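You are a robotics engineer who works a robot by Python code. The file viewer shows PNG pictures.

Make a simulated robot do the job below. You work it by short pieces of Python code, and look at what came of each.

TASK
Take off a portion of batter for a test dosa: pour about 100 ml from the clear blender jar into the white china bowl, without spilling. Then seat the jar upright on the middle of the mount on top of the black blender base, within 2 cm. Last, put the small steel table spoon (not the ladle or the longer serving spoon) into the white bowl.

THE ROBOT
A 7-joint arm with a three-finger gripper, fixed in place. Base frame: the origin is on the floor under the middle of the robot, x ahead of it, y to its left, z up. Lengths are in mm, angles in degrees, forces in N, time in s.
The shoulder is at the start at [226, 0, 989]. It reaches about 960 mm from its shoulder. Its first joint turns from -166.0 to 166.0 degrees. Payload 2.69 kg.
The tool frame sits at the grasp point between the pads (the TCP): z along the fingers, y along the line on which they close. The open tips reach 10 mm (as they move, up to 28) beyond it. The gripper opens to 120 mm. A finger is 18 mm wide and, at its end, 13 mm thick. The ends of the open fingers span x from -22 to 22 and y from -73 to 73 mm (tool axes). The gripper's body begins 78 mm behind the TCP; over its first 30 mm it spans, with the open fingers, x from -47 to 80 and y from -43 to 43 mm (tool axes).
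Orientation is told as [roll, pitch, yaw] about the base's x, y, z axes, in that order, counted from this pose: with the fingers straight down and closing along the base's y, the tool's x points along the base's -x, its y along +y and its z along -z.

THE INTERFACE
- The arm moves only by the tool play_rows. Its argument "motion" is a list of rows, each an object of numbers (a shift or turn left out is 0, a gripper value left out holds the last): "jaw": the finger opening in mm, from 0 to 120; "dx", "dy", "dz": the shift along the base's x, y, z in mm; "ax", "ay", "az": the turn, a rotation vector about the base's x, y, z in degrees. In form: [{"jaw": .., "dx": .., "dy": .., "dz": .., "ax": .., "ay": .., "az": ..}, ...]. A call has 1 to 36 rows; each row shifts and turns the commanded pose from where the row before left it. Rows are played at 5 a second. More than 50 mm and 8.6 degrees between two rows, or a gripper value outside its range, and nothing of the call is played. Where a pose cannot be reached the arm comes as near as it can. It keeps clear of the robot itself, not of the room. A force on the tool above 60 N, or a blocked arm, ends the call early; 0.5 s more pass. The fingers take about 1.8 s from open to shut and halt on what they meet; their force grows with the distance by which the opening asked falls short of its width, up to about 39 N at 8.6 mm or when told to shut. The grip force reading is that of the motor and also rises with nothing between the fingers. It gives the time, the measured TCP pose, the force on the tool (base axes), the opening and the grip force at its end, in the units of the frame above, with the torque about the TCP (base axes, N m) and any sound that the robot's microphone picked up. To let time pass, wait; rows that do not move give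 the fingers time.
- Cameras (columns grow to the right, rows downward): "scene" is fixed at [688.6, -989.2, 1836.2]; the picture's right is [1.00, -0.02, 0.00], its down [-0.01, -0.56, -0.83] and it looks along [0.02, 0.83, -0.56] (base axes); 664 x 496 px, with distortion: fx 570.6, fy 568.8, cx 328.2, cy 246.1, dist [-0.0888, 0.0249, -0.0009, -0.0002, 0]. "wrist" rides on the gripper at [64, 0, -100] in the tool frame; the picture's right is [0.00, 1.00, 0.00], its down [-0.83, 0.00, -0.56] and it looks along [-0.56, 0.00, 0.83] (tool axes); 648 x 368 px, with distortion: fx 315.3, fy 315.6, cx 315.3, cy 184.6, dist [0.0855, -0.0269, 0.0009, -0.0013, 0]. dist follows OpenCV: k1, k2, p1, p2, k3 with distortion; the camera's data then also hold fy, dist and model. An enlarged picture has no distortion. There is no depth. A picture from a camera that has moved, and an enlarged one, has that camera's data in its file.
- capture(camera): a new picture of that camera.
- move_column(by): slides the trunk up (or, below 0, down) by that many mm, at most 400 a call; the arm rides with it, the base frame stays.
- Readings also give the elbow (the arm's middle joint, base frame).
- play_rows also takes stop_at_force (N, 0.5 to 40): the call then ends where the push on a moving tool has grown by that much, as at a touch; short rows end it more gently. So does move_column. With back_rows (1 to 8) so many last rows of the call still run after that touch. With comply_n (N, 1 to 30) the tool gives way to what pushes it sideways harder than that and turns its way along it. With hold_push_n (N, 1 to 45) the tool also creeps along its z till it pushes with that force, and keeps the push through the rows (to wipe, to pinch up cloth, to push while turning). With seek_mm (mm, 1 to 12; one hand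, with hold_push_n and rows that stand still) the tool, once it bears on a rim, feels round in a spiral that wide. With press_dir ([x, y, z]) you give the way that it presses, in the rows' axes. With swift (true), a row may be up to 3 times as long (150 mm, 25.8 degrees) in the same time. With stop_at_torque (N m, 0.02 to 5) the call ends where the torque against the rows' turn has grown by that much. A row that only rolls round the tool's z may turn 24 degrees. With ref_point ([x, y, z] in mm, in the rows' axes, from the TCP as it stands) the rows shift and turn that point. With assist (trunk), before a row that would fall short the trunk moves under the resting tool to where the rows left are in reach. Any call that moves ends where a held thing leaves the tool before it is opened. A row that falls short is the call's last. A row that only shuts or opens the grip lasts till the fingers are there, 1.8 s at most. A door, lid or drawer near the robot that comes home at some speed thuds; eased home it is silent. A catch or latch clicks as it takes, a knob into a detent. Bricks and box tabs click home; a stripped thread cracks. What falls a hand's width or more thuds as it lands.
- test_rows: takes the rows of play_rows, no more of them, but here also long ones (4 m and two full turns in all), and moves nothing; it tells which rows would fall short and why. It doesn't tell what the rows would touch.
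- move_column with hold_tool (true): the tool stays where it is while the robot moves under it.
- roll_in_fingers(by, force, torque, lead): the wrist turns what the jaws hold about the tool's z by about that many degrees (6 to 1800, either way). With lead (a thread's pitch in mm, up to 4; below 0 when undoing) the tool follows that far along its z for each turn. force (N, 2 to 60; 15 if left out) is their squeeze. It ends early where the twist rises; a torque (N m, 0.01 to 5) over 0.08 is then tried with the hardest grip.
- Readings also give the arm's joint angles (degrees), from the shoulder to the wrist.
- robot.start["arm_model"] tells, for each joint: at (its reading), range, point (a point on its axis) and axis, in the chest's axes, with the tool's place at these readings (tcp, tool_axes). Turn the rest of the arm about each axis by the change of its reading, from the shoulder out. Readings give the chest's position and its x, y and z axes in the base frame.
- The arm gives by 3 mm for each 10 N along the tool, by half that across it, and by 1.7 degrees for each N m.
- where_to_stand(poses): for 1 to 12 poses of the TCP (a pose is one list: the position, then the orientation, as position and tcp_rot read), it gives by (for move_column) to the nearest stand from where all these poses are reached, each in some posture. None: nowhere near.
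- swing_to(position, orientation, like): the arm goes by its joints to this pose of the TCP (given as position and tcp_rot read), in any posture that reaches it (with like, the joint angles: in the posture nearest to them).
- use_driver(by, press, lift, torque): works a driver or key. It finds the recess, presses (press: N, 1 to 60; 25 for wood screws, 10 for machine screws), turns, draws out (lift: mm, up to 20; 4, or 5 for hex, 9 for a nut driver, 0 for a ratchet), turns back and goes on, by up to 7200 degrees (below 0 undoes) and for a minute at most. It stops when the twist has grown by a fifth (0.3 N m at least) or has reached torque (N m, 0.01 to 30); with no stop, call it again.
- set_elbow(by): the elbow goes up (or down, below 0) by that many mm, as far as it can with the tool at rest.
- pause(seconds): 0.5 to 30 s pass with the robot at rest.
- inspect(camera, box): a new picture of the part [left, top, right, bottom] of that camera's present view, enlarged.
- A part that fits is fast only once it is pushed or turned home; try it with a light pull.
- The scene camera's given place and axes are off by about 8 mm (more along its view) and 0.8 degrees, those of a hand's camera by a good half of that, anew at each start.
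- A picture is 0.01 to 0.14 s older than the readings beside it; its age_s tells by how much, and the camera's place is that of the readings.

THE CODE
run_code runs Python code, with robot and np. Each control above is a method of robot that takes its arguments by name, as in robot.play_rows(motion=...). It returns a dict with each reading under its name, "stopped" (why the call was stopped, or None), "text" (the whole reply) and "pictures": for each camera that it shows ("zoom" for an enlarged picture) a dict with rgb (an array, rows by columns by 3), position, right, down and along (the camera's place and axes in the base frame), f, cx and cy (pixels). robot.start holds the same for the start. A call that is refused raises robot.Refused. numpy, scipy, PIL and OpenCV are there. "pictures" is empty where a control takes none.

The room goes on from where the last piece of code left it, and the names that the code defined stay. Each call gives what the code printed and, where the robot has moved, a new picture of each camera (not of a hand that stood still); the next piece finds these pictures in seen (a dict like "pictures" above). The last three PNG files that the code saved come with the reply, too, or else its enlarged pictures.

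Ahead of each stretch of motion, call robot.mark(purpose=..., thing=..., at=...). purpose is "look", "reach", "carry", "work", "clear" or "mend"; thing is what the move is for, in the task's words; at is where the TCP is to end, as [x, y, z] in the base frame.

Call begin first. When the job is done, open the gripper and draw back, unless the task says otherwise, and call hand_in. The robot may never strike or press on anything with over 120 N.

Request:
begin()

```text
The code runs in /workdir/runs/start0.
time: 0.0
position: [511.0, -16.5, 1102.3]
tcp_rot: [0.1, 0.0, 0.0]
contact_force: [-0.1, 0.5, 0.8]
wrist_torque: [0.0, -0.01, -0.04]
width: 120.2
gripper_force: 0.0
joint angles: [-64.1, 114.7, 44.4, 114.0, 44.6, 115.0, 109.0]
elbow: [386.1, 274.1, 1162.5]
trunk travel left (down, up): [-566.0, 47.0]
chest position: [126.8, 0.3, 990.1]
chest axes: [[1.0, 0.0, 0.0], [0.0, 1.0, 0.0], [0.0, 0.0, 1.0]]
at 0 s; pictures: scene, wrist
```

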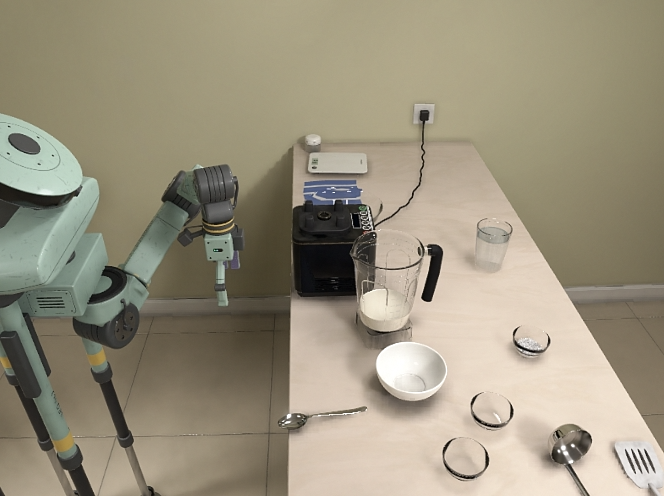

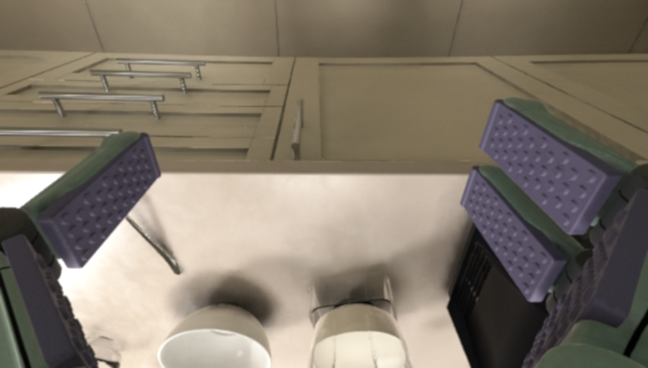

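```python
print({k:v for k,v in robot.start.items() if k not in('pictures','text')})
for k,p in robot.start['pictures'].items():
    print(k,{a:b for a,b in p.items() if a!='rgb'})
r=robot.inspect(camera='scene',box=[330,210,470,360])
r2=robot.inspect(camera='scene',box=[280,180,400,300])
r3=robot.inspect(camera='scene',box=[260,320,664,496])
print(r['text'])
```

```text
{'stopped': None, 'time': 0.0, 'position': [511.0, -16.5, 1102.3], 'tcp_rot': [0.1, 0.0, 0.0], 'contact_force': [-0.1, 0.5, 0.8], 'wrist_torque': [0.0, -0.01, -0.04], 'width': 120.2, 'gripper_force': 0.0, 'joint angles': [-64.1, 114.7, 44.4, 114.0, 44.6, 115.0, 109.0], 'elbow': [386.1, 274.1, 1162.5], 'trunk travel left (down, up)': [-566.0, 47.0], 'chest position': [126.8, 0.3, 990.1], 'chest axes': [[1.0, 0.0, 0.0], [0.0, 1.0, 0.0], [0.0, 0.0, 1.0]], 'arm_model': {'at': [-64.13, 114.67, 44.38, 114.0, 44.56, 115.02, 109.01], 'range': [[-164.0, 164.0], [-66.0, 124.0], [-147.0, 147.0], [2.0, 147.0], [-164.0, 164.0], [-115.0, 115.0], [-172.0, 172.0]], 'point': [[100.0, 0.0, 100.0], [100.0, 0.0, 0.0], [142.8, 88.3, 45.1], [260.4, 274.1, 173.2], [314.2, 193.5, 244.8], [386.4, -16.2, 348.4], [386.4, -16.2, 278.4]], 'axis': [[0.0, 0.0, -1.0], [0.8998, -0.4364, 0.0], [0.3965, 0.8176, 0.4175], [0.7705, -0.0492, -0.6356], [0.2946, -0.8567, 0.4235], [0.9456, 0.3253, 0.0001], [0.0003, -0.0004, -1.0]], 'slides': [False, False, False, False, False, False, False], 'tcp': [386.4, -16.3, 113.0], 'tool_axes': [[-1.0, 0.0004, -0.0003], [0.0004, 1.0, -0.0004], [0.0003, -0.0004, -1.0]]}}
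scene {'position': array([ 688.6, -989.2, 1836.2]), 'right': array([ 0.9998, -0.0199,  0.    ]), 'down': array([-0.0112, -0.5597, -0.8286]), 'along': array([ 0.0165,  0.8284, -0.5599]), 'f': 570.6, 'cx': 328.2, 'cy': 246.1, 'fy': 568.8, 'dist': array([-0.0888,  0.0249, -0.0009, -0.0002,  0.    ]), 'model': 'radial', 'age_s': 0.054}
wrist {'position': array([ 448.5,  -16.2, 1202.8]), 'right': array([-3.2e-03,  1.0e+00, -4.0e-04]), 'down': array([0.8304, 0.0028, 0.5572]), 'along': array([ 0.5572,  0.0014, -0.8304]), 'f': 315.3, 'cx': 315.3, 'cy': 184.6, 'fy': 315.6, 'dist': array([ 0.0855, -0.0269,  0.0009, -0.0013,  0.    ]), 'model': 'radial', 'age_s': 0.024}
3.28 times; it has an f, cx and cy of its own
at 0 s; pictures: 002_zoom.png, 003_zoom.png, 004_zoom.png
```

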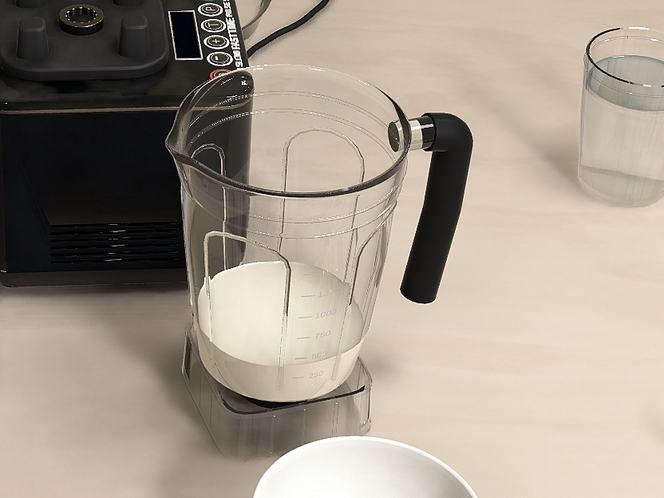

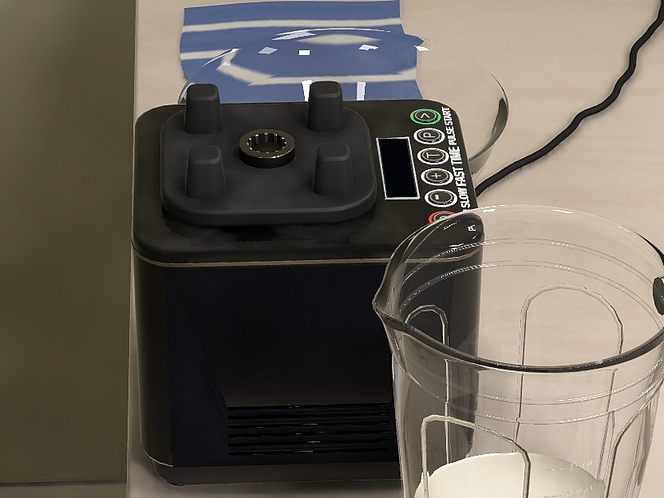

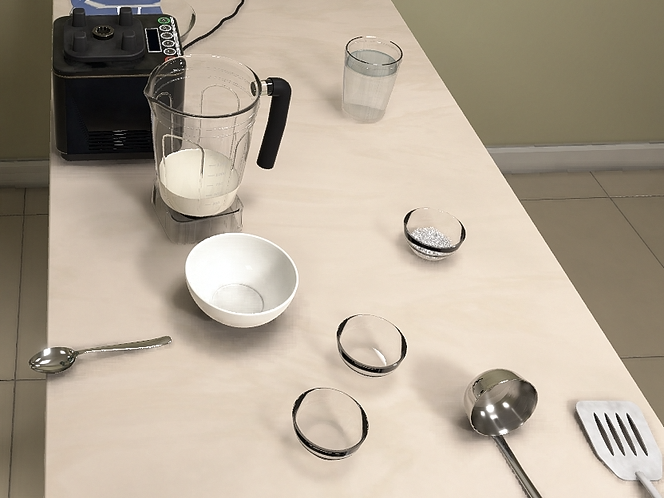

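```python
import cv2
from PIL import Image
from scipy.spatial.transform import Rotation as Rot
from scipy.optimize import least_squares
def ray(p,u,v):
    f=p['f'];fy=p.get('fy',f)
    if p.get('dist') is not None and 'dist' in p:
        K=np.array([[f,0,p['cx']],[0,fy,p['cy']],[0,0,1.]])
        x,y=cv2.undistortPoints(np.array([[[u,v]]],float),K,np.array(p['dist'],float))[0,0]
    else:
        x=(u-p['cx'])/f;y=(v-p['cy'])/fy
    d=np.array(p['along'])+x*np.array(p['right'])+y*np.array(p['down'])
    return np.array(p['position'],float),d/np.linalg.norm(d)
def atz(p,u,v,z):
    o,d=ray(p,u,v);return o+d*(z-o[2])/d[2]
def proj(p,P):
    P=np.atleast_2d(np.array(P,float))-np.array(p['position'])
    x=P@np.array(p['right'])/(P@np.array(p['along']));y=P@np.array(p['down'])/(P@np.array(p['along']))
    if p.get('dist') is not None:
        k1,k2,p1,p2,k3=p['dist'];r2=x*x+y*y;c=1+k1*r2+k2*r2*r2+k3*r2**3
        x,y=x*c+2*p1*x*y+p2*(r2+2*x*x),y*c+p1*(r2+2*y*y)+2*p2*x*y
    return np.c_[p['cx']+p['f']*x,p['cy']+p.get('fy',p['f'])*y]
def tri(*rs):
    A=np.zeros((3,3));b=np.zeros(3)
    for o,d in rs:
        M=np.eye(3)-np.outer(d,d);A+=M;b+=M@o
    P=np.linalg.solve(A,b)
    return P,[round(float(np.linalg.norm(np.cross(P-o,d))),1) for o,d in rs]
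def save(p,name,s=1):
    im=Image.fromarray(p['rgb'] if isinstance(p,dict) else p)
    if s!=1: im=im.resize((int(im.width*s),int(im.height*s)),Image.LANCZOS)
    im.save(name)
np.set_printoptions(precision=1,suppress=True)
S0=robot.start['pictures']['scene'];W0=robot.start['pictures']['wrist']
Zjar=r['pictures']['zoom'];Zbase=r2['pictures']['zoom']
print({a:b for a,b in Zjar.items() if a!='rgb'})
Zw=robot.inspect(camera='wrist',box=[100,170,460,368])['pictures']['zoom']
Zsp=robot.inspect(camera='scene',box=[270,380,380,450])['pictures']['zoom']
save(Zw,'a.png',1.5);save(Zsp,'b.png');save(S0,'c.png',2)
```

```text
{'position': array([ 688.6, -989.2, 1836.2]), 'right': array([ 1., -0.,  0.]), 'down': array([-0. , -0.6, -0.8]), 'along': array([ 0. ,  0.8, -0.6]), 'f': 1872.0, 'cx': 94.2, 'cy': 119.3, 'age_s': 0.054}
at 0 s; pictures: a.png, b.png, c.png
```

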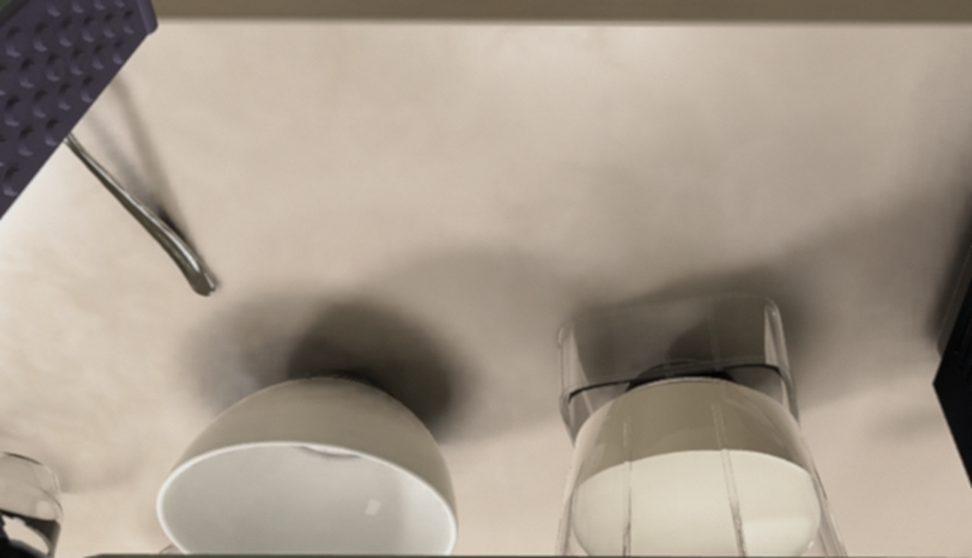

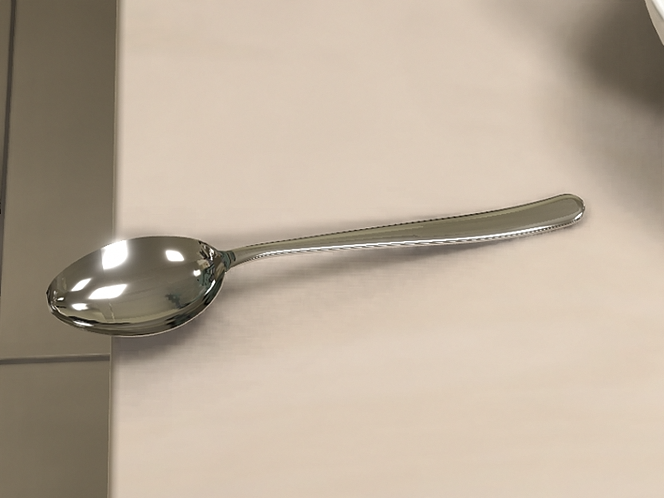

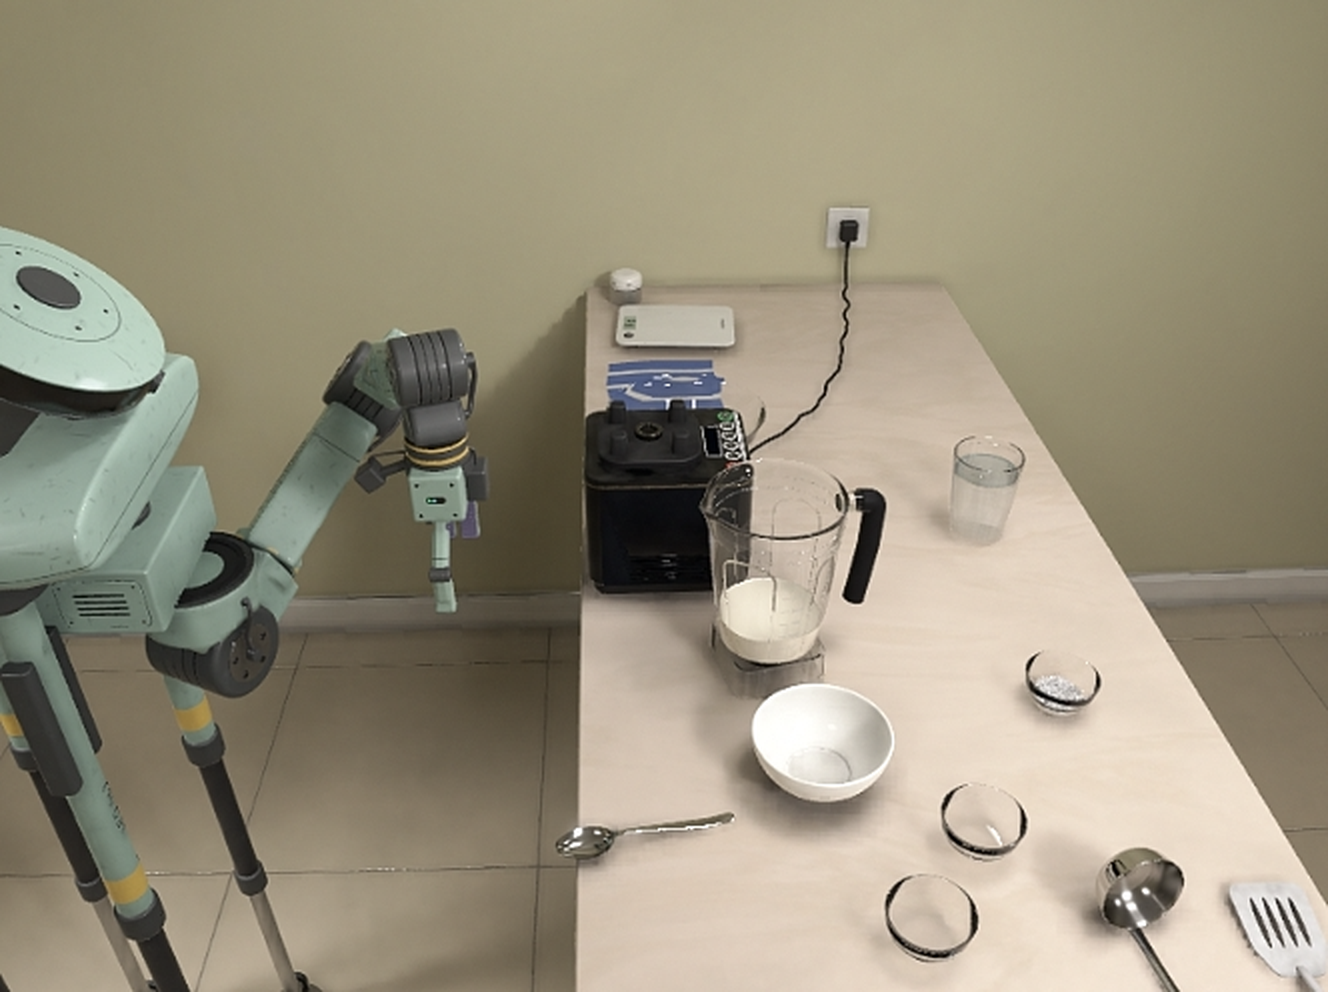

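```python
P,e=tri(ray(Zsp,584,208),ray(Zw,208/1.5,293/1.5));print('spoon tip',P,e)
print('spoon bowl tip',atz(Zsp,47,295,P[2]+8))
# table edge
for z in (830,850,870,890,910):
    print(z,'edge',atz(S0,289,490,z),atz(S0,293,160,z),atz(W0,200,172,z),atz(W0,440,174,z))
# jar foot corner near-left (x small,y small): scene zoom (222,457); wrist (562,330)/1.5
print(tri(ray(Zjar,224,457),ray(Zw,563/1.5,328/1.5)))
print(tri(ray(Zjar,183,372),ray(Zw,772/1.5,298/1.5)))
Zb=robot.inspect(camera='scene',box=[356,330,466,412])['pictures']['zoom']
Zj1=robot.inspect(camera='scene',box=[340,222,450,305])['pictures']['zoom']
Zj2=robot.inspect(camera='scene',box=[335,275,445,357])['pictures']['zoom']
save(Zb,'a.png',1.5);save(Zj1,'b.png',1.5);save(Zj2,'c.png',1.5)
```

```text
spoon tip [ 789.5 -204.1  902.4] [7.0, 7.0]
spoon bowl tip [ 602.2 -249.8  910.4]
830 edge [ 625.  -349.9  830. ] [ 587.6 1129.9  830. ] [ 678.3 -173.7  830. ] [680.4 156.1 830. ]
850 edge [ 626.3 -362.6  850. ] [ 589.6 1087.8  850. ] [ 666.  -165.2  850. ] [668.  146.9 850. ]
870 edge [ 627.5 -375.3  870. ] [ 591.6 1045.7  870. ] [ 653.7 -156.8  870. ] [655.5 137.6 870. ]
890 edge [ 628.8 -388.   890. ] [ 593.6 1003.5  890. ] [ 641.4 -148.3  890. ] [643.1 128.4 890. ]
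910 edge [ 630.1 -400.7  910. ] [595.6 961.4 910. ] [ 629.  -139.9  910. ] [630.7 119.1 910. ]
(array([804.1, -27.7, 908.6]), [9.9, 9.9])
(array([781.9,  72.6, 904.3]), [13.7, 13.7])
at 0 s; pictures: a.png, b.png, c.png
```

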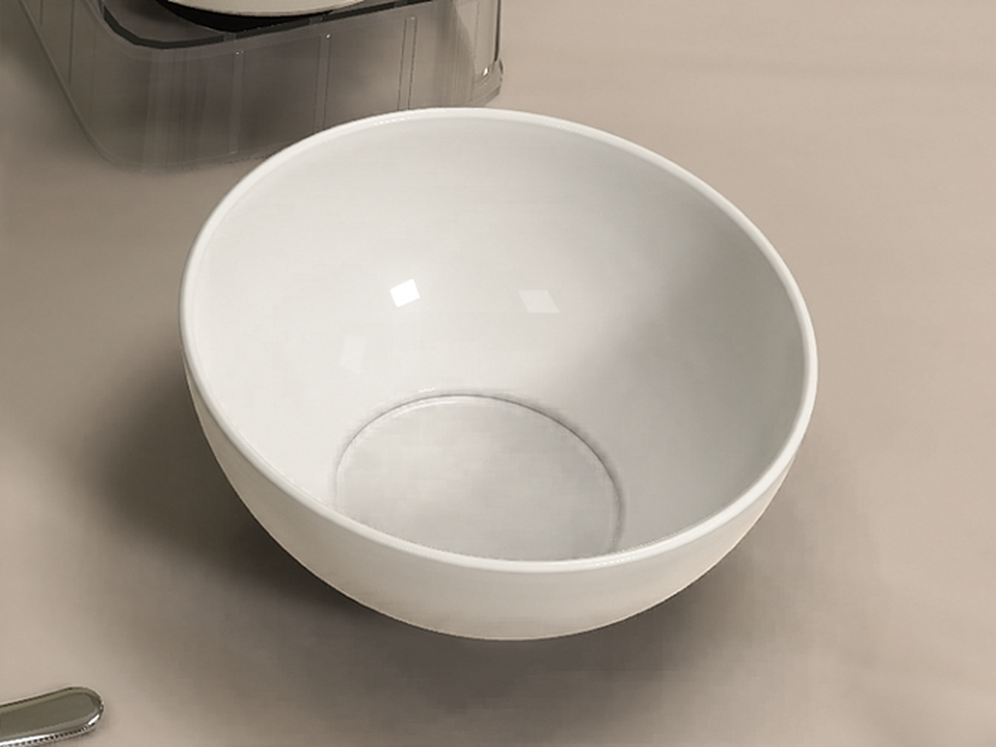

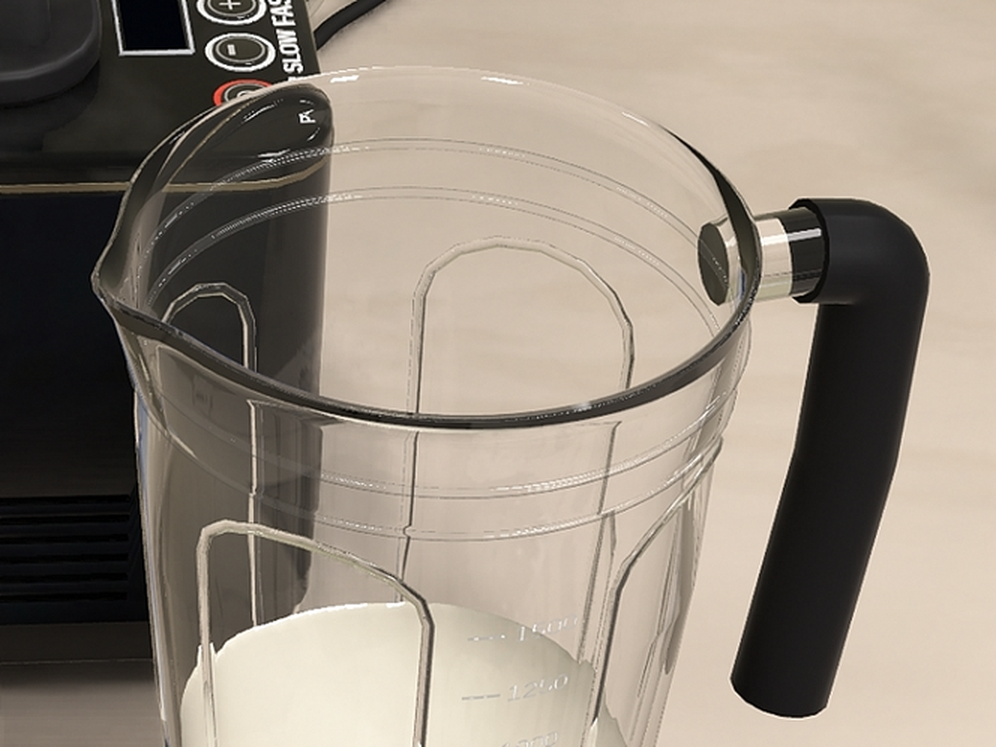

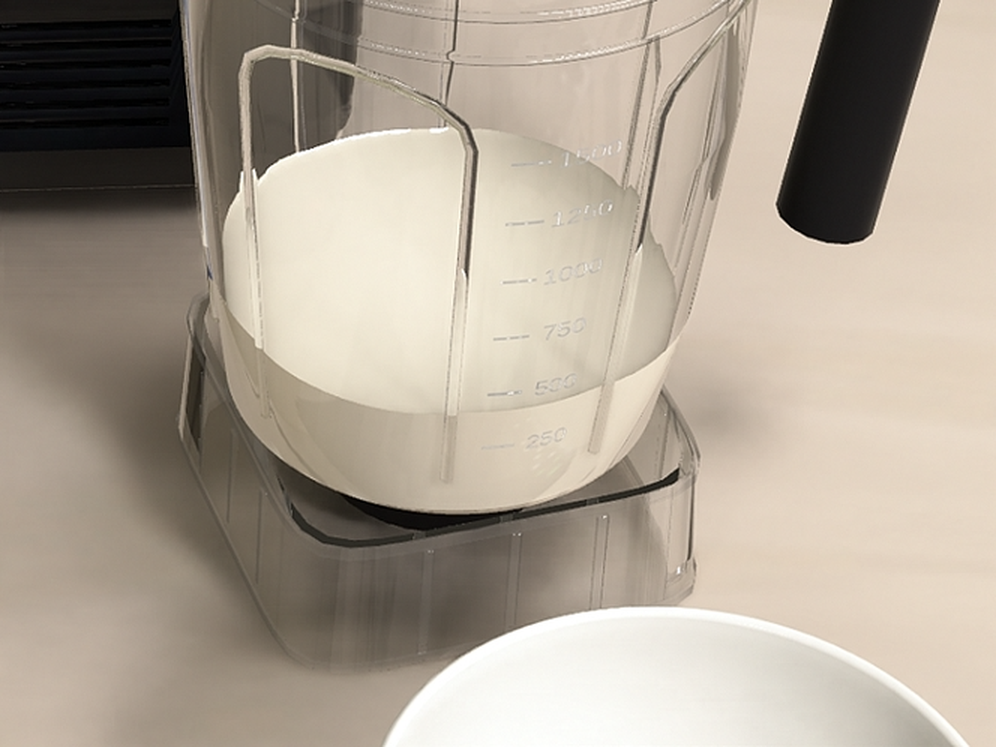

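```python
Zg=robot.inspect(camera='scene',box=[160,225,270,312])['pictures']['zoom']
Zg2=robot.inspect(camera='scene',box=[60,150,280,360])['pictures']['zoom']
Zm=robot.inspect(camera='scene',box=[282,180,392,262])['pictures']['zoom']
save(Zg,'a.png',1.5);save(Zg2,'b.png',1.5);save(Zm,'c.png',1.5)
T=np.array([511,-16.5,1102.3])
for q in ([0,-73,-10],[0,-60,-10],[-9,-73,-10],[9,-73,-10],[22,60,-10],[4,60,-10],[0,-43,78],[-64,0,100]):
    print(q,proj(Zg,T+q)*1.5)
print(proj(Zg2,T+[0,0,235.4])*1.5, proj(Zg2,[386.1,274.1,1162.5])*1.5,proj(Zg2,[226,0,989])*1.5)
```

```text
[0, -73, -10] [[648.4 660. ]]
[0, -60, -10] [[654.9 625.4]]
[-9, -73, -10] [[610.7 660.5]]
[9, -73, -10] [[686.1 659.5]]
[22, 60, -10] [[793.3 333.5]]
[4, 60, -10] [[724.5 334.3]]
[0, -43, 78] [[628.3 287.6]]
[-64, 0, 100] [[373.1 111.6]]
[[697.1 104.4]] [[600.3 138.2]] [[315.3 577.3]]
at 0 s; pictures: a.png, b.png, c.png
```

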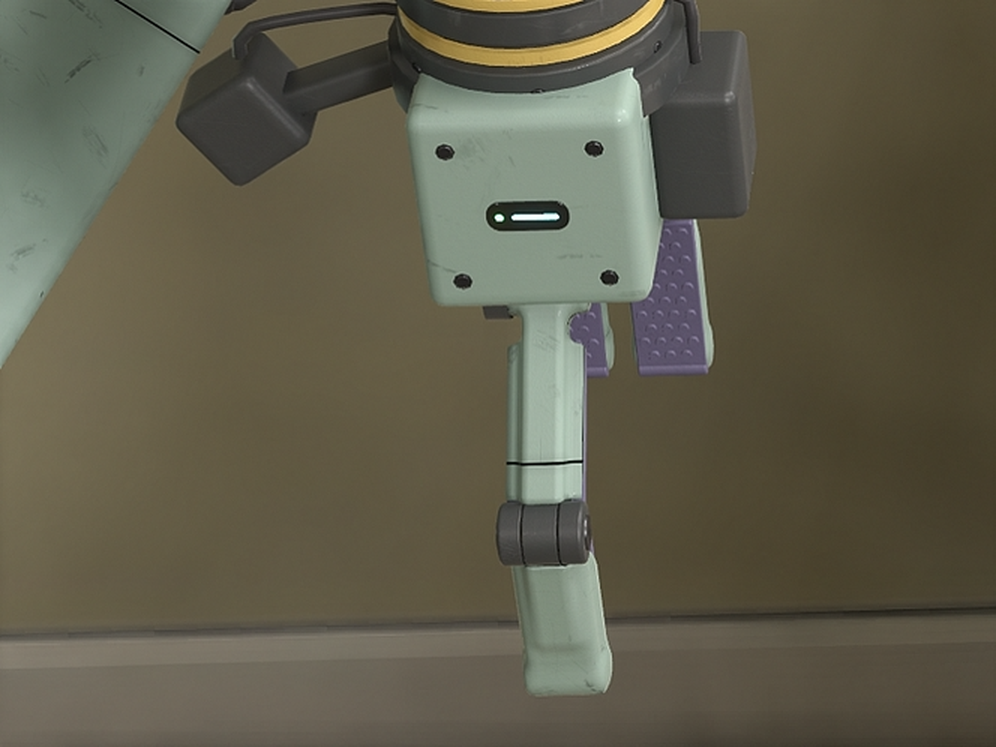

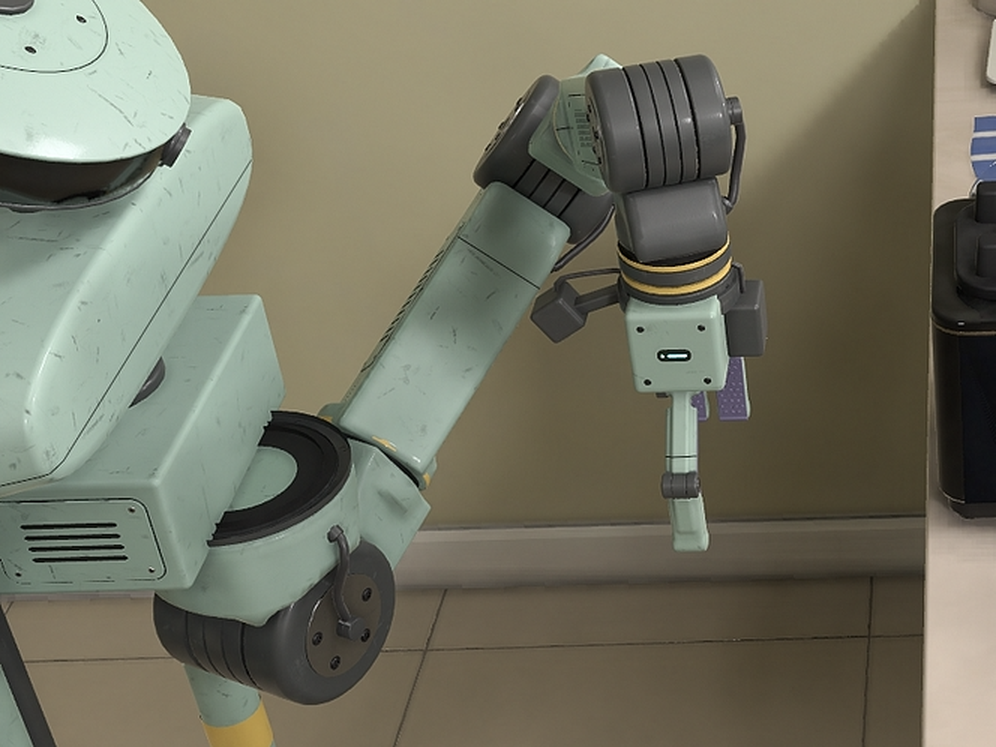

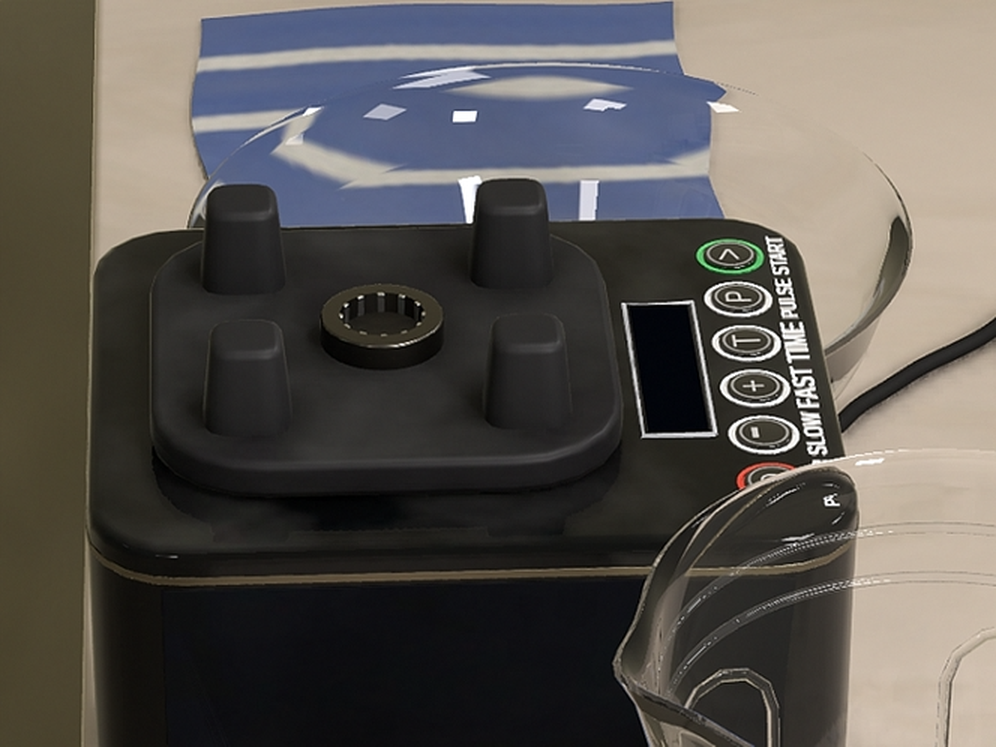

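```python
from scipy.ndimage import map_coordinates, gaussian_filter
def gray(p): return gaussian_filter(p['rgb'].astype(float).mean(2),0.7)
def edge_pts(p,a,b,n=12,w=4,mode='edge'):
    g=gray(p);a=np.array(a,float);b=np.array(b,float);t=(b-a)/np.linalg.norm(b-a);nn=np.array([-t[1],t[0]]);out=[]
    s=np.arange(-w,w+.01,.1)
    for k in np.linspace(0,1,n):
        c=a+(b-a)*k;v=0
        for dt in (-2,-1,0,1,2):
            q=c+dt*t+s[:,None]*nn;v=v+map_coordinates(g,[q[:,1],q[:,0]],order=3,mode='nearest')
        i=np.argmax(np.abs(np.gradient(v))) if mode=='edge' else np.argmin(v)
        out.append(c+s[i]*nn)
    return np.array(out)
def show(p,sets,name,s=2):
    im=cv2.resize(p['rgb'],None,fx=s,fy=s,interpolation=cv2.INTER_CUBIC).copy()
    cols=[(255,0,0),(0,255,0),(0,100,255),(255,0,255),(0,255,255),(255,160,0)]
    for i,P in enumerate(sets):
        for u,v in P:
            if abs(u)<5000 and abs(v)<5000: cv2.circle(im,(int(round((u+.5)*s-.5)),int(round((v+.5)*s-.5))),1,cols[i%6],-1)
    Image.fromarray(im).save(name)
SL={'edge':np.r_[edge_pts(S0,(288.3,490),(289,440),5,3),edge_pts(S0,(289.5,405),(290.7,305),8,3),edge_pts(S0,(292.3,200),(293,155),5,3)],
 'far':edge_pts(S0,(478,152),(655,462),14,4),
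 'tx1':edge_pts(S0,(140,436),(270,433.5),8,3,'dark'),
 'tx2':edge_pts(S0,(155,333),(265,331),8,2.5,'dark'),
 'ty1':edge_pts(S0,(274.5,320),(267,490),10,3,'dark'),
 'ty2':edge_pts(S0,(151,322),(130,400),8,3,'dark'),
 'sk':np.r_[edge_pts(S0,(150,299.5),(205,298.5),5,2.5),edge_pts(S0,(240,297.5),(285,296.5),4,2.5),edge_pts(S0,(575,288),(655,285.5),6,2.5)]}
WL={'edge':edge_pts(W0,(165,172),(460,174.5),12,3),
 'v1':edge_pts(W0,(294,62),(273,155),8,3,'dark'),
 't1':edge_pts(W0,(276,5),(277.5,50),5,3,'dark'),'t2':edge_pts(W0,(461,5),(451,50),5,3,'dark'),'t3':edge_pts(W0,(87,5),(102,47),5,3,'dark')}
show(S0,SL.values(),'a.png');show(W0,WL.values(),'b.png')
Zwf=robot.inspect(camera='wrist',box=[420,80,648,330])['pictures']['zoom'];save(Zwf,'c.png',2)
```

```text
at 0 s; pictures: a.png, b.png, c.png
```

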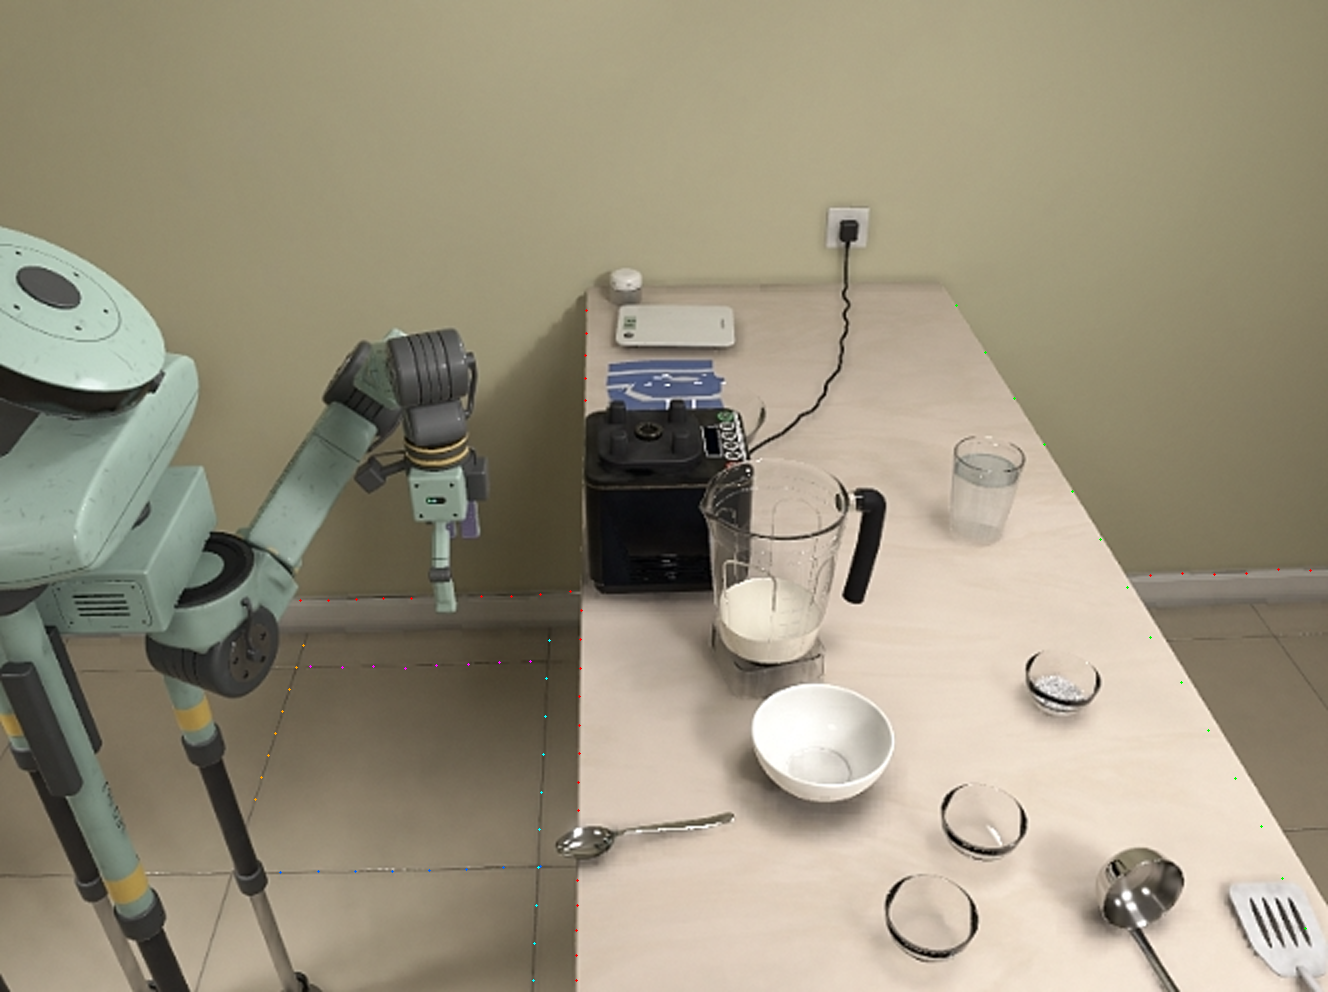

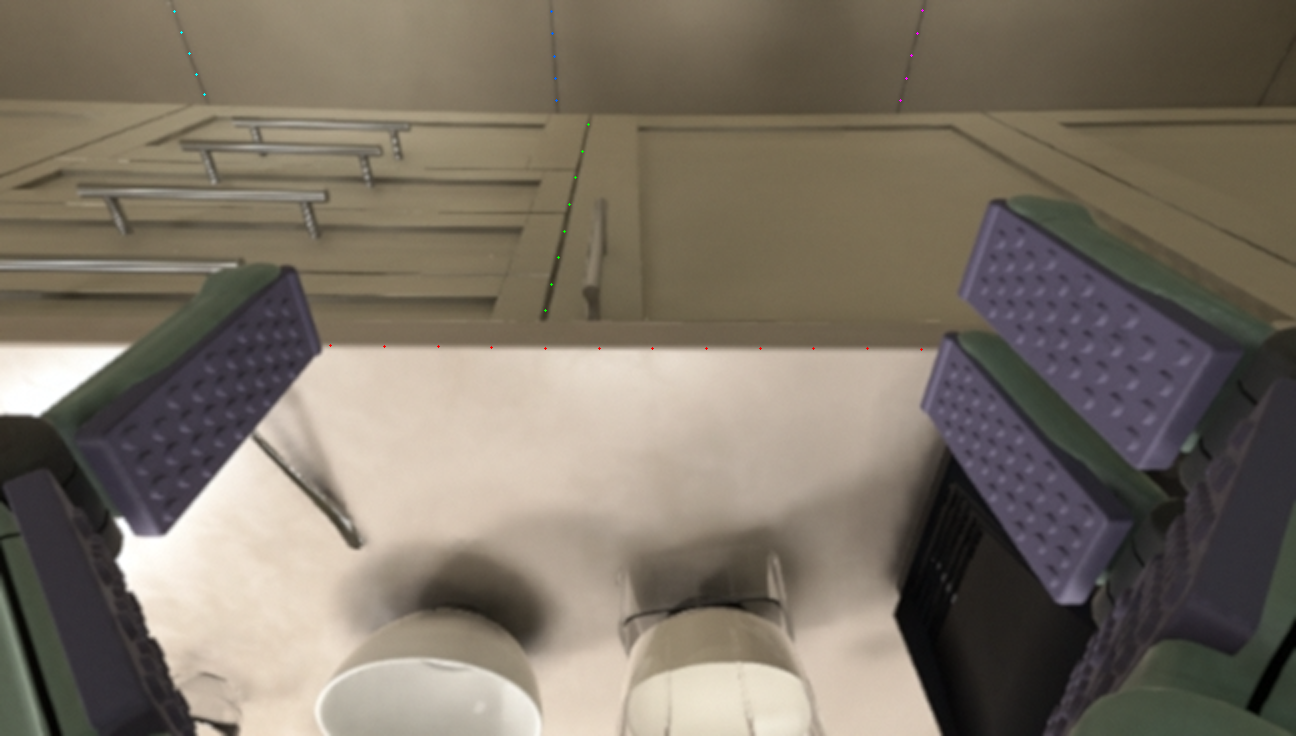

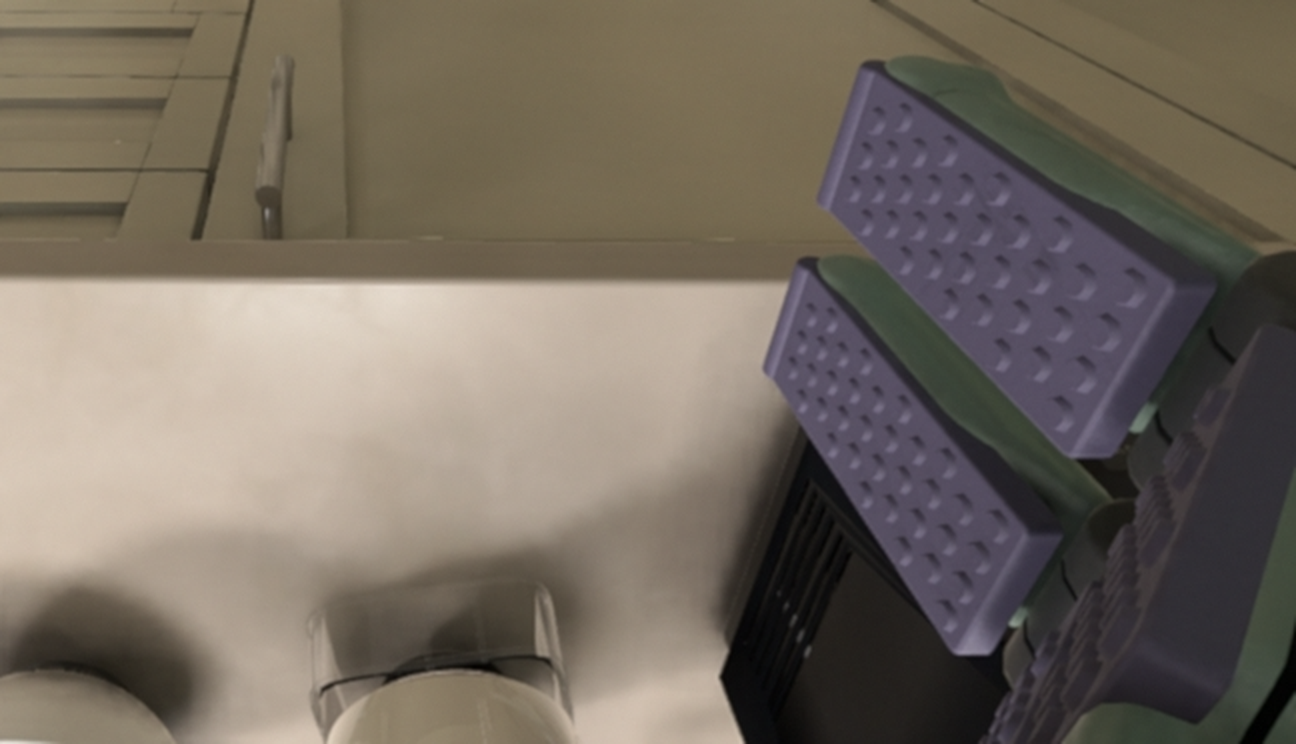

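```python
def orth(p):
    M=np.c_[p['right'],p['down'],p['along']];U,_,V=np.linalg.svd(M);return U@V
def corr(p,c):
    M=orth(p);M2=M@Rot.from_rotvec(np.radians(c[:3])).as_matrix();q=dict(p)
    q['right'],q['down'],q['along']=M2.T;q['position']=np.array(p['position'])+M@c[3:6];return q
def rays(p,pts):
    return np.array([ray(p,u,v)[1] for u,v in pts])
def line_res(p,pts,P0,d):
    n=np.cross(d,P0-p['position']);n/=np.linalg.norm(n);return rays(p,pts)@n*p['f']
def circ_res(p,pts,c,r):
    Q=np.array([atz(p,u,v,c[2]) for u,v in pts]);return np.hypot(Q[:,0]-c[0],Q[:,1]-c[1])-r
def A(l,s=1.5): return (np.array(l,float)+.5)/s-.5
bowlS=A([(180,315),(195,240),(260,166),(350,122),(450,107),(560,119),(680,166),(770,238),(817,355),(795,450),(720,527),(620,564),(530,573),(420,557),(310,510),(220,425)])
bowlW=A([(156,505),(175,472),(220,448),(280,440),(350,449),(410,473),(447,503),(459,533),(170,540)])
liqS=A([(222,240),(300,155),(400,130),(500,131),(600,172),(665,255),(676,310),(645,370),(560,404),(480,413),(380,408),(300,378),(240,325)])
liqW=A([(572,510),(590,478),(640,457),(700,450),(760,458),(800,479),(819,510),(812,540),(580,540)])
rimS=A([(175,138),(260,88),(350,68),(440,65),(540,78),(640,115),(710,163),(755,225),(762,270),(740,335),(680,385),(600,415),(500,429),(400,425),(300,402),(220,368)])
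fingS=[([0,-72,-9.5],(568,695)),([22,60,-10],(709,375)),([4,60,-10],(638,376)),([-4,60,-10],(609,377))]
fingW=[([-22,60,-10],(990,200)),([-4,60,-10],(958,295)),([4,60,-10],(945,333)),([22,60,-10],(920,407)),([-9,-60,-10],(297,266)),([9,-60,-10],(323,350))]
def resid(x,det=False):
    cs,cw=x[:6],x[6:12];yaw,H,ex,fx,ty0,tp,tx0,sky,vy=x[12:21]
    s=corr(S0,cs);w=corr(W0,cw);a=np.radians(yaw);X=np.array([np.cos(a),np.sin(a),0]);Y=np.array([-np.sin(a),np.cos(a),0]);Z=np.array([0,0,1.])
    R={}
    R['prior']=np.r_[cs[:3]/.7,cs[3:5]/6,cs[5]/10,cw[:3]/.4,cw[3:]/3.5]
    R['e']=line_res(s,SL['edge'],ex*X+H*Z,Y)/.5;R['f']=line_res(s,np.array([(478.5,152.5),(492.7,176.5),(507,199),(522,222.5),(536.5,245.5),(550.5,269.5)]),fx*X+H*Z,Y)/.8
    R['f2']=line_res(s,far2,fx*X+H*Z,Y)/.5
    R['tx1']=line_res(s,SL['tx1'],(ty0+tp)*Y,X)/.5;R['tx2']=line_res(s,SL['tx2'],(ty0+2*tp)*Y,X)/.5
    R['ty1']=line_res(s,SL['ty1'],tx0*X,Y)/.5;R['ty2']=line_res(s,SL['ty2'][1:6],x[35]*X,Y)/.8
    R['sk']=line_res(s,SL['sk'],sky*Y+90*Z,X)/.8
    R['we']=line_res(w,WL['edge'],ex*X+H*Z,Y)/.5;R['wv']=line_res(w,WL['v1'],(ex+20)*X+vy*Y,Z)/.5
    for k,n in(('t1',0),('t2',1),('t3',-1)):R[k]=line_res(w,WL[k],(ty0+n*tp)*Y,X)/.5
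    g=corr(Zg,cs);R['fs']=np.concatenate([(proj(g,T+q)[0]-A(u))/3 for q,u in fingS])
    R['fw']=np.concatenate([(proj(w,T+q)[0]-A(u,2))/3.5 for q,u in fingW])
    R['bs']=circ_res(corr(Zb,cs),bowlS,x[21:24],x[24])/.6;R['bw']=circ_res(corr(Zw,cw),bowlW,x[21:24],x[24])/1
    R['ls']=circ_res(corr(Zj2,cs),liqS,x[25:28],x[28])/1;R['lw']=circ_res(corr(Zw,cw),liqW,x[25:28],x[28])/1.5
    R['rim']=circ_res(corr(Zj1,cs),rimS,[x[25],x[26],x[29]],x[30])/1
    R['sp']=np.r_[(proj(corr(Zsp,cs),x[31:34])[0]-[584,207])/3,(proj(corr(Zw,cw),x[31:34])[0]-A([209,293]))/2]
    R['d']=np.array([x[34]])
    return R if det else np.concatenate(list(R.values()))
far2=edge_pts(S0,(575,307),(650,423),8,4)
x0=np.r_[np.zeros(12),0,900,636,1250,-150,600,500,1200,-80,880,-130,970,70,850,30,990,58,1140,72,790,-204,905,0,0]
sol=least_squares(resid,x0,loss='soft_l1',x_scale='jac');x=sol.x
np.set_printoptions(precision=2,suppress=True,linewidth=160)
print('cs',x[:6],'cw',x[6:12]);print('yaw,H,ex,fx,ty0,tp,tx0,sky,vy',x[12:21],x[35]);print('bowl',x[21:25],'liq',x[25:29],'rim',x[29:31],'spoon',x[31:34])
for k,v in resid(x,True).items():print(k,np.round(np.sqrt((v**2).mean()),2),end='; ')
print(np.sqrt(np.diag(np.linalg.pinv(sol.jac.T@sol.jac))))
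CS,CW=x[:6].copy(),x[6:12].copy();X1=x.copy()
```

```text
cs [ 0.43  1.03  0.73 -0.22  1.34 -1.79] cw [-0.    0.08 -0.24 -0.8   1.03  5.96]
yaw,H,ex,fx,ty0,tp,tx0,sky,vy [   0.16  899.6   638.29 1373.18 -149.9   600.41  515.25 1195.98  -76.52] -85.3644839487221
bowl [ 897.68 -148.73  966.5    74.68] liq [863.81  39.8  980.87  59.31] rim [1140.08   79.55] spoon [ 801.74 -200.73  899.94]
prior 0.77; e 0.19; f 0.52; f2 0.09; tx1 0.41; tx2 1.13; ty1 0.28; ty2 0.12; sk 0.55; we 0.29; wv 0.37; t1 0.12; t2 0.25; t3 0.2; fs 0.34; fw 0.11; bs 0.44; bw 0.41; ls 1.21; lw 1.17; rim 0.91; sp 0.18; d 0.0; [0.07 0.19 0.15 4.17 1.75 5.7  0.2  0.17 0.2  0.69 0.76 0.99 0.23 1.53 0.88 4.03 3.41 0.93 1.98 4.26 2.47 1.93 1.93 1.26 0.37 1.73 1.81 1.34 0.44 1.24 0.52
 1.95 2.04 1.85 1.   3.  ]
at 0 s; pictures: none, as the robot has not moved
```

```python
S=lambda p:corr(p,CS)
Wc=lambda p:corr(p,CW)
j1,j2,zm=S(Zj1),S(Zj2),S(Zm)
def fitc(p,pts,z):
    Q=np.array([atz(p,u,v,z) for u,v in pts]);s=least_squares(lambda c:np.hypot(Q[:,0]-c[0],Q[:,1]-c[1])-c[2],[*Q.mean(0)[:2],60]);return s.x,np.abs(s.fun).max()
for z in(1130,1140,1145):print('rim',z,fitc(j1,rimS,z))
JC=np.array([863.8,39.8])
sp=atz(j1,*A([91,277]),1140);print('spout',sp,np.linalg.norm(sp[:2]-JC),np.degrees(np.arctan2(*(sp[:2]-JC)[::-1])))
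# foot bottom edges
for q in [(180,432),(285,650),(330,668),(440,652),(690,595),(697,565)]:print('foot',atz(j2,*A(q),900))
for q in [(330,549),(420,541),(600,506),(675,480)]:print('foot top',atz(j2,*A(q),942))
def onplane(p,u,v,P0,n):
    o,d=ray(p,u,v);return o+d*((np.array(P0)-o)@n)/(d@n)
for ang in (14,17,20):
    a=np.radians(ang);er=np.array([np.cos(a),np.sin(a),0]);et=np.array([-np.sin(a),np.cos(a),0]);C=np.r_[JC,0]
    print('ang',ang)
    for nm,q in [('stub in',(714,264)),('collar',(808,251)),('bend',(878,255)),('L1',(817,310)),('R1',(926,320)),('L2',(793,455)),('R2',(897,470)),('L3',(733,676)),('R3',(829,695)),('bot',(780,686))]:
        P=onplane(j1,*A(q),C,et);print('  ',nm,round((P-C)@er,1),round(P[2],1),P[:2])
# blender
for q in [(297.5,292),(305,295.5),(350,295.5)]:print('base bottom',atz(S(S0),*q,905))
print(tri(ray(S(Zbase),143,452),ray(Wc(W0),447.5,308)))
for z in (1050,1070,1090):
    print(z,'socket',atz(zm,*A((382,312)),z+8),'posts',[atz(zm,*A(q),z+24) for q in[(241,196),(511,190),(248,335),(529,329)]])
    print('   seam',[atz(zm,*A(q),z-18) for q in[(88,535),(170,582),(640,574),(857,545)]])
```

```text
rim 1130 (array([866.42,  54.68,  80.6 ]), np.float64(1.9744761871695289))
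rim 1140 (array([863.9 ,  39.87,  79.46]), np.float64(1.9465129305497157))
rim 1145 (array([862.64,  32.46,  78.89]), np.float64(1.9325312978905202))
spout [ 777.24   26.56 1140.  ] 87.5635397660172 -171.30066323579055
foot [798.38  70.09 900.  ]
foot [818.79 -16.07 900.  ]
foot [829.8  -23.19 900.  ]
foot [859.02 -18.52 900.  ]
foot [927.52   0.   900.  ]
foot [931.26  11.36 900.  ]
foot top [827.98 -23.77 942.  ]
foot top [851.23 -21.78 942.  ]
foot top [899.07 -10.64 942.  ]
foot top [919.95  -1.6  942.  ]
ang 14
   stub in 75.2 1117.9 [936.79  58.  ]
   collar 101.1 1116.9 [961.85  64.25]
   bend 121.0 1111.9 [981.17  69.06]
   L1 105.6 1097.9 [966.25  65.34]
   R1 137.2 1088.6 [996.89  72.98]
   L2 103.7 1052.5 [964.42  64.89]
   R2 134.6 1041.2 [994.39  72.36]
   L3 93.7 981.5 [954.75  62.48]
   R3 123.1 968.3 [983.27  69.59]
   bot 108.1 974.8 [968.66  65.95]
ang 17
   stub in 77.4 1114.8 [937.84  62.44]
   collar 104.2 1112.8 [963.41  70.25]
   bend 124.8 1106.9 [983.17  76.29]
   L1 108.9 1093.5 [967.9   71.63]
   R1 141.7 1082.8 [999.27  81.22]
   L2 106.9 1047.9 [966.03  71.06]
   R2 139.0 1035.2 [996.71  80.44]
   L3 96.6 977.0 [956.15  68.04]
   R3 127.1 962.3 [985.32  76.95]
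   bot 111.4 969.6 [970.37  72.38]
ang 20
   stub in 80.0 1111.6 [938.95  67.15]
   collar 107.8 1108.4 [965.07  76.66]
   bend 129.3 1101.6 [985.3   84.02]
   L1 112.7 1088.8 [969.67  78.33]
   R1 146.9 1076.6 [1001.83   90.04]
   L2 110.6 1043.1 [967.75  77.64]
   R2 144.1 1028.7 [999.2   89.08]
   L3 99.9 972.2 [957.65  73.96]
   R3 131.6 955.8 [987.51  84.83]
   bot 115.3 964.0 [972.19  79.25]
base bottom [656.6  192.89 905.  ]
base bottom [676.2  177.28 905.  ]
base bottom [793.51 172.28 905.  ]
(array([ 658.03,   71.43, 1033.99]), [19.9, 19.9])
1050 socket [ 732.73  334.22 1058.  ] posts [array([ 691.66,  378.06, 1074.  ]), array([ 773.56,  378.27, 1074.  ]), array([ 692.58,  295.49, 1074.  ]), array([ 774.06,  295.4 , 1074.  ])]
   seam [array([ 645.26,  255.8 , 1032.  ]), array([ 668.76,  230.24, 1032.  ]), array([ 802.12,  228.66, 1032.  ]), array([ 865.38,  241.09, 1032.  ])]
1070 socket [ 731.59  300.14 1078.  ] posts [array([ 691.57,  342.12, 1094.  ]), array([ 771.32,  342.32, 1094.  ]), array([ 692.47,  261.72, 1094.  ]), array([ 771.81,  261.63, 1094.  ])]
   seam [array([ 646.34,  224.78, 1052.  ]), array([ 669.24,  199.85, 1052.  ]), array([ 799.29,  198.31, 1052.  ]), array([ 860.98,  210.43, 1052.  ])]
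1090 socket [ 730.45  266.07 1098.  ] posts [array([ 691.48,  306.18, 1114.  ]), array([ 769.09,  306.38, 1114.  ]), array([ 692.36,  227.94, 1114.  ]), array([ 769.57,  227.86, 1114.  ])]
   seam [array([ 647.41,  193.76, 1072.  ]), array([ 669.73,  169.47, 1072.  ]), array([ 796.46,  167.96, 1072.  ]), array([ 856.57,  179.78, 1072.  ])]
at 0 s; pictures: none, as the robot has not moved
```

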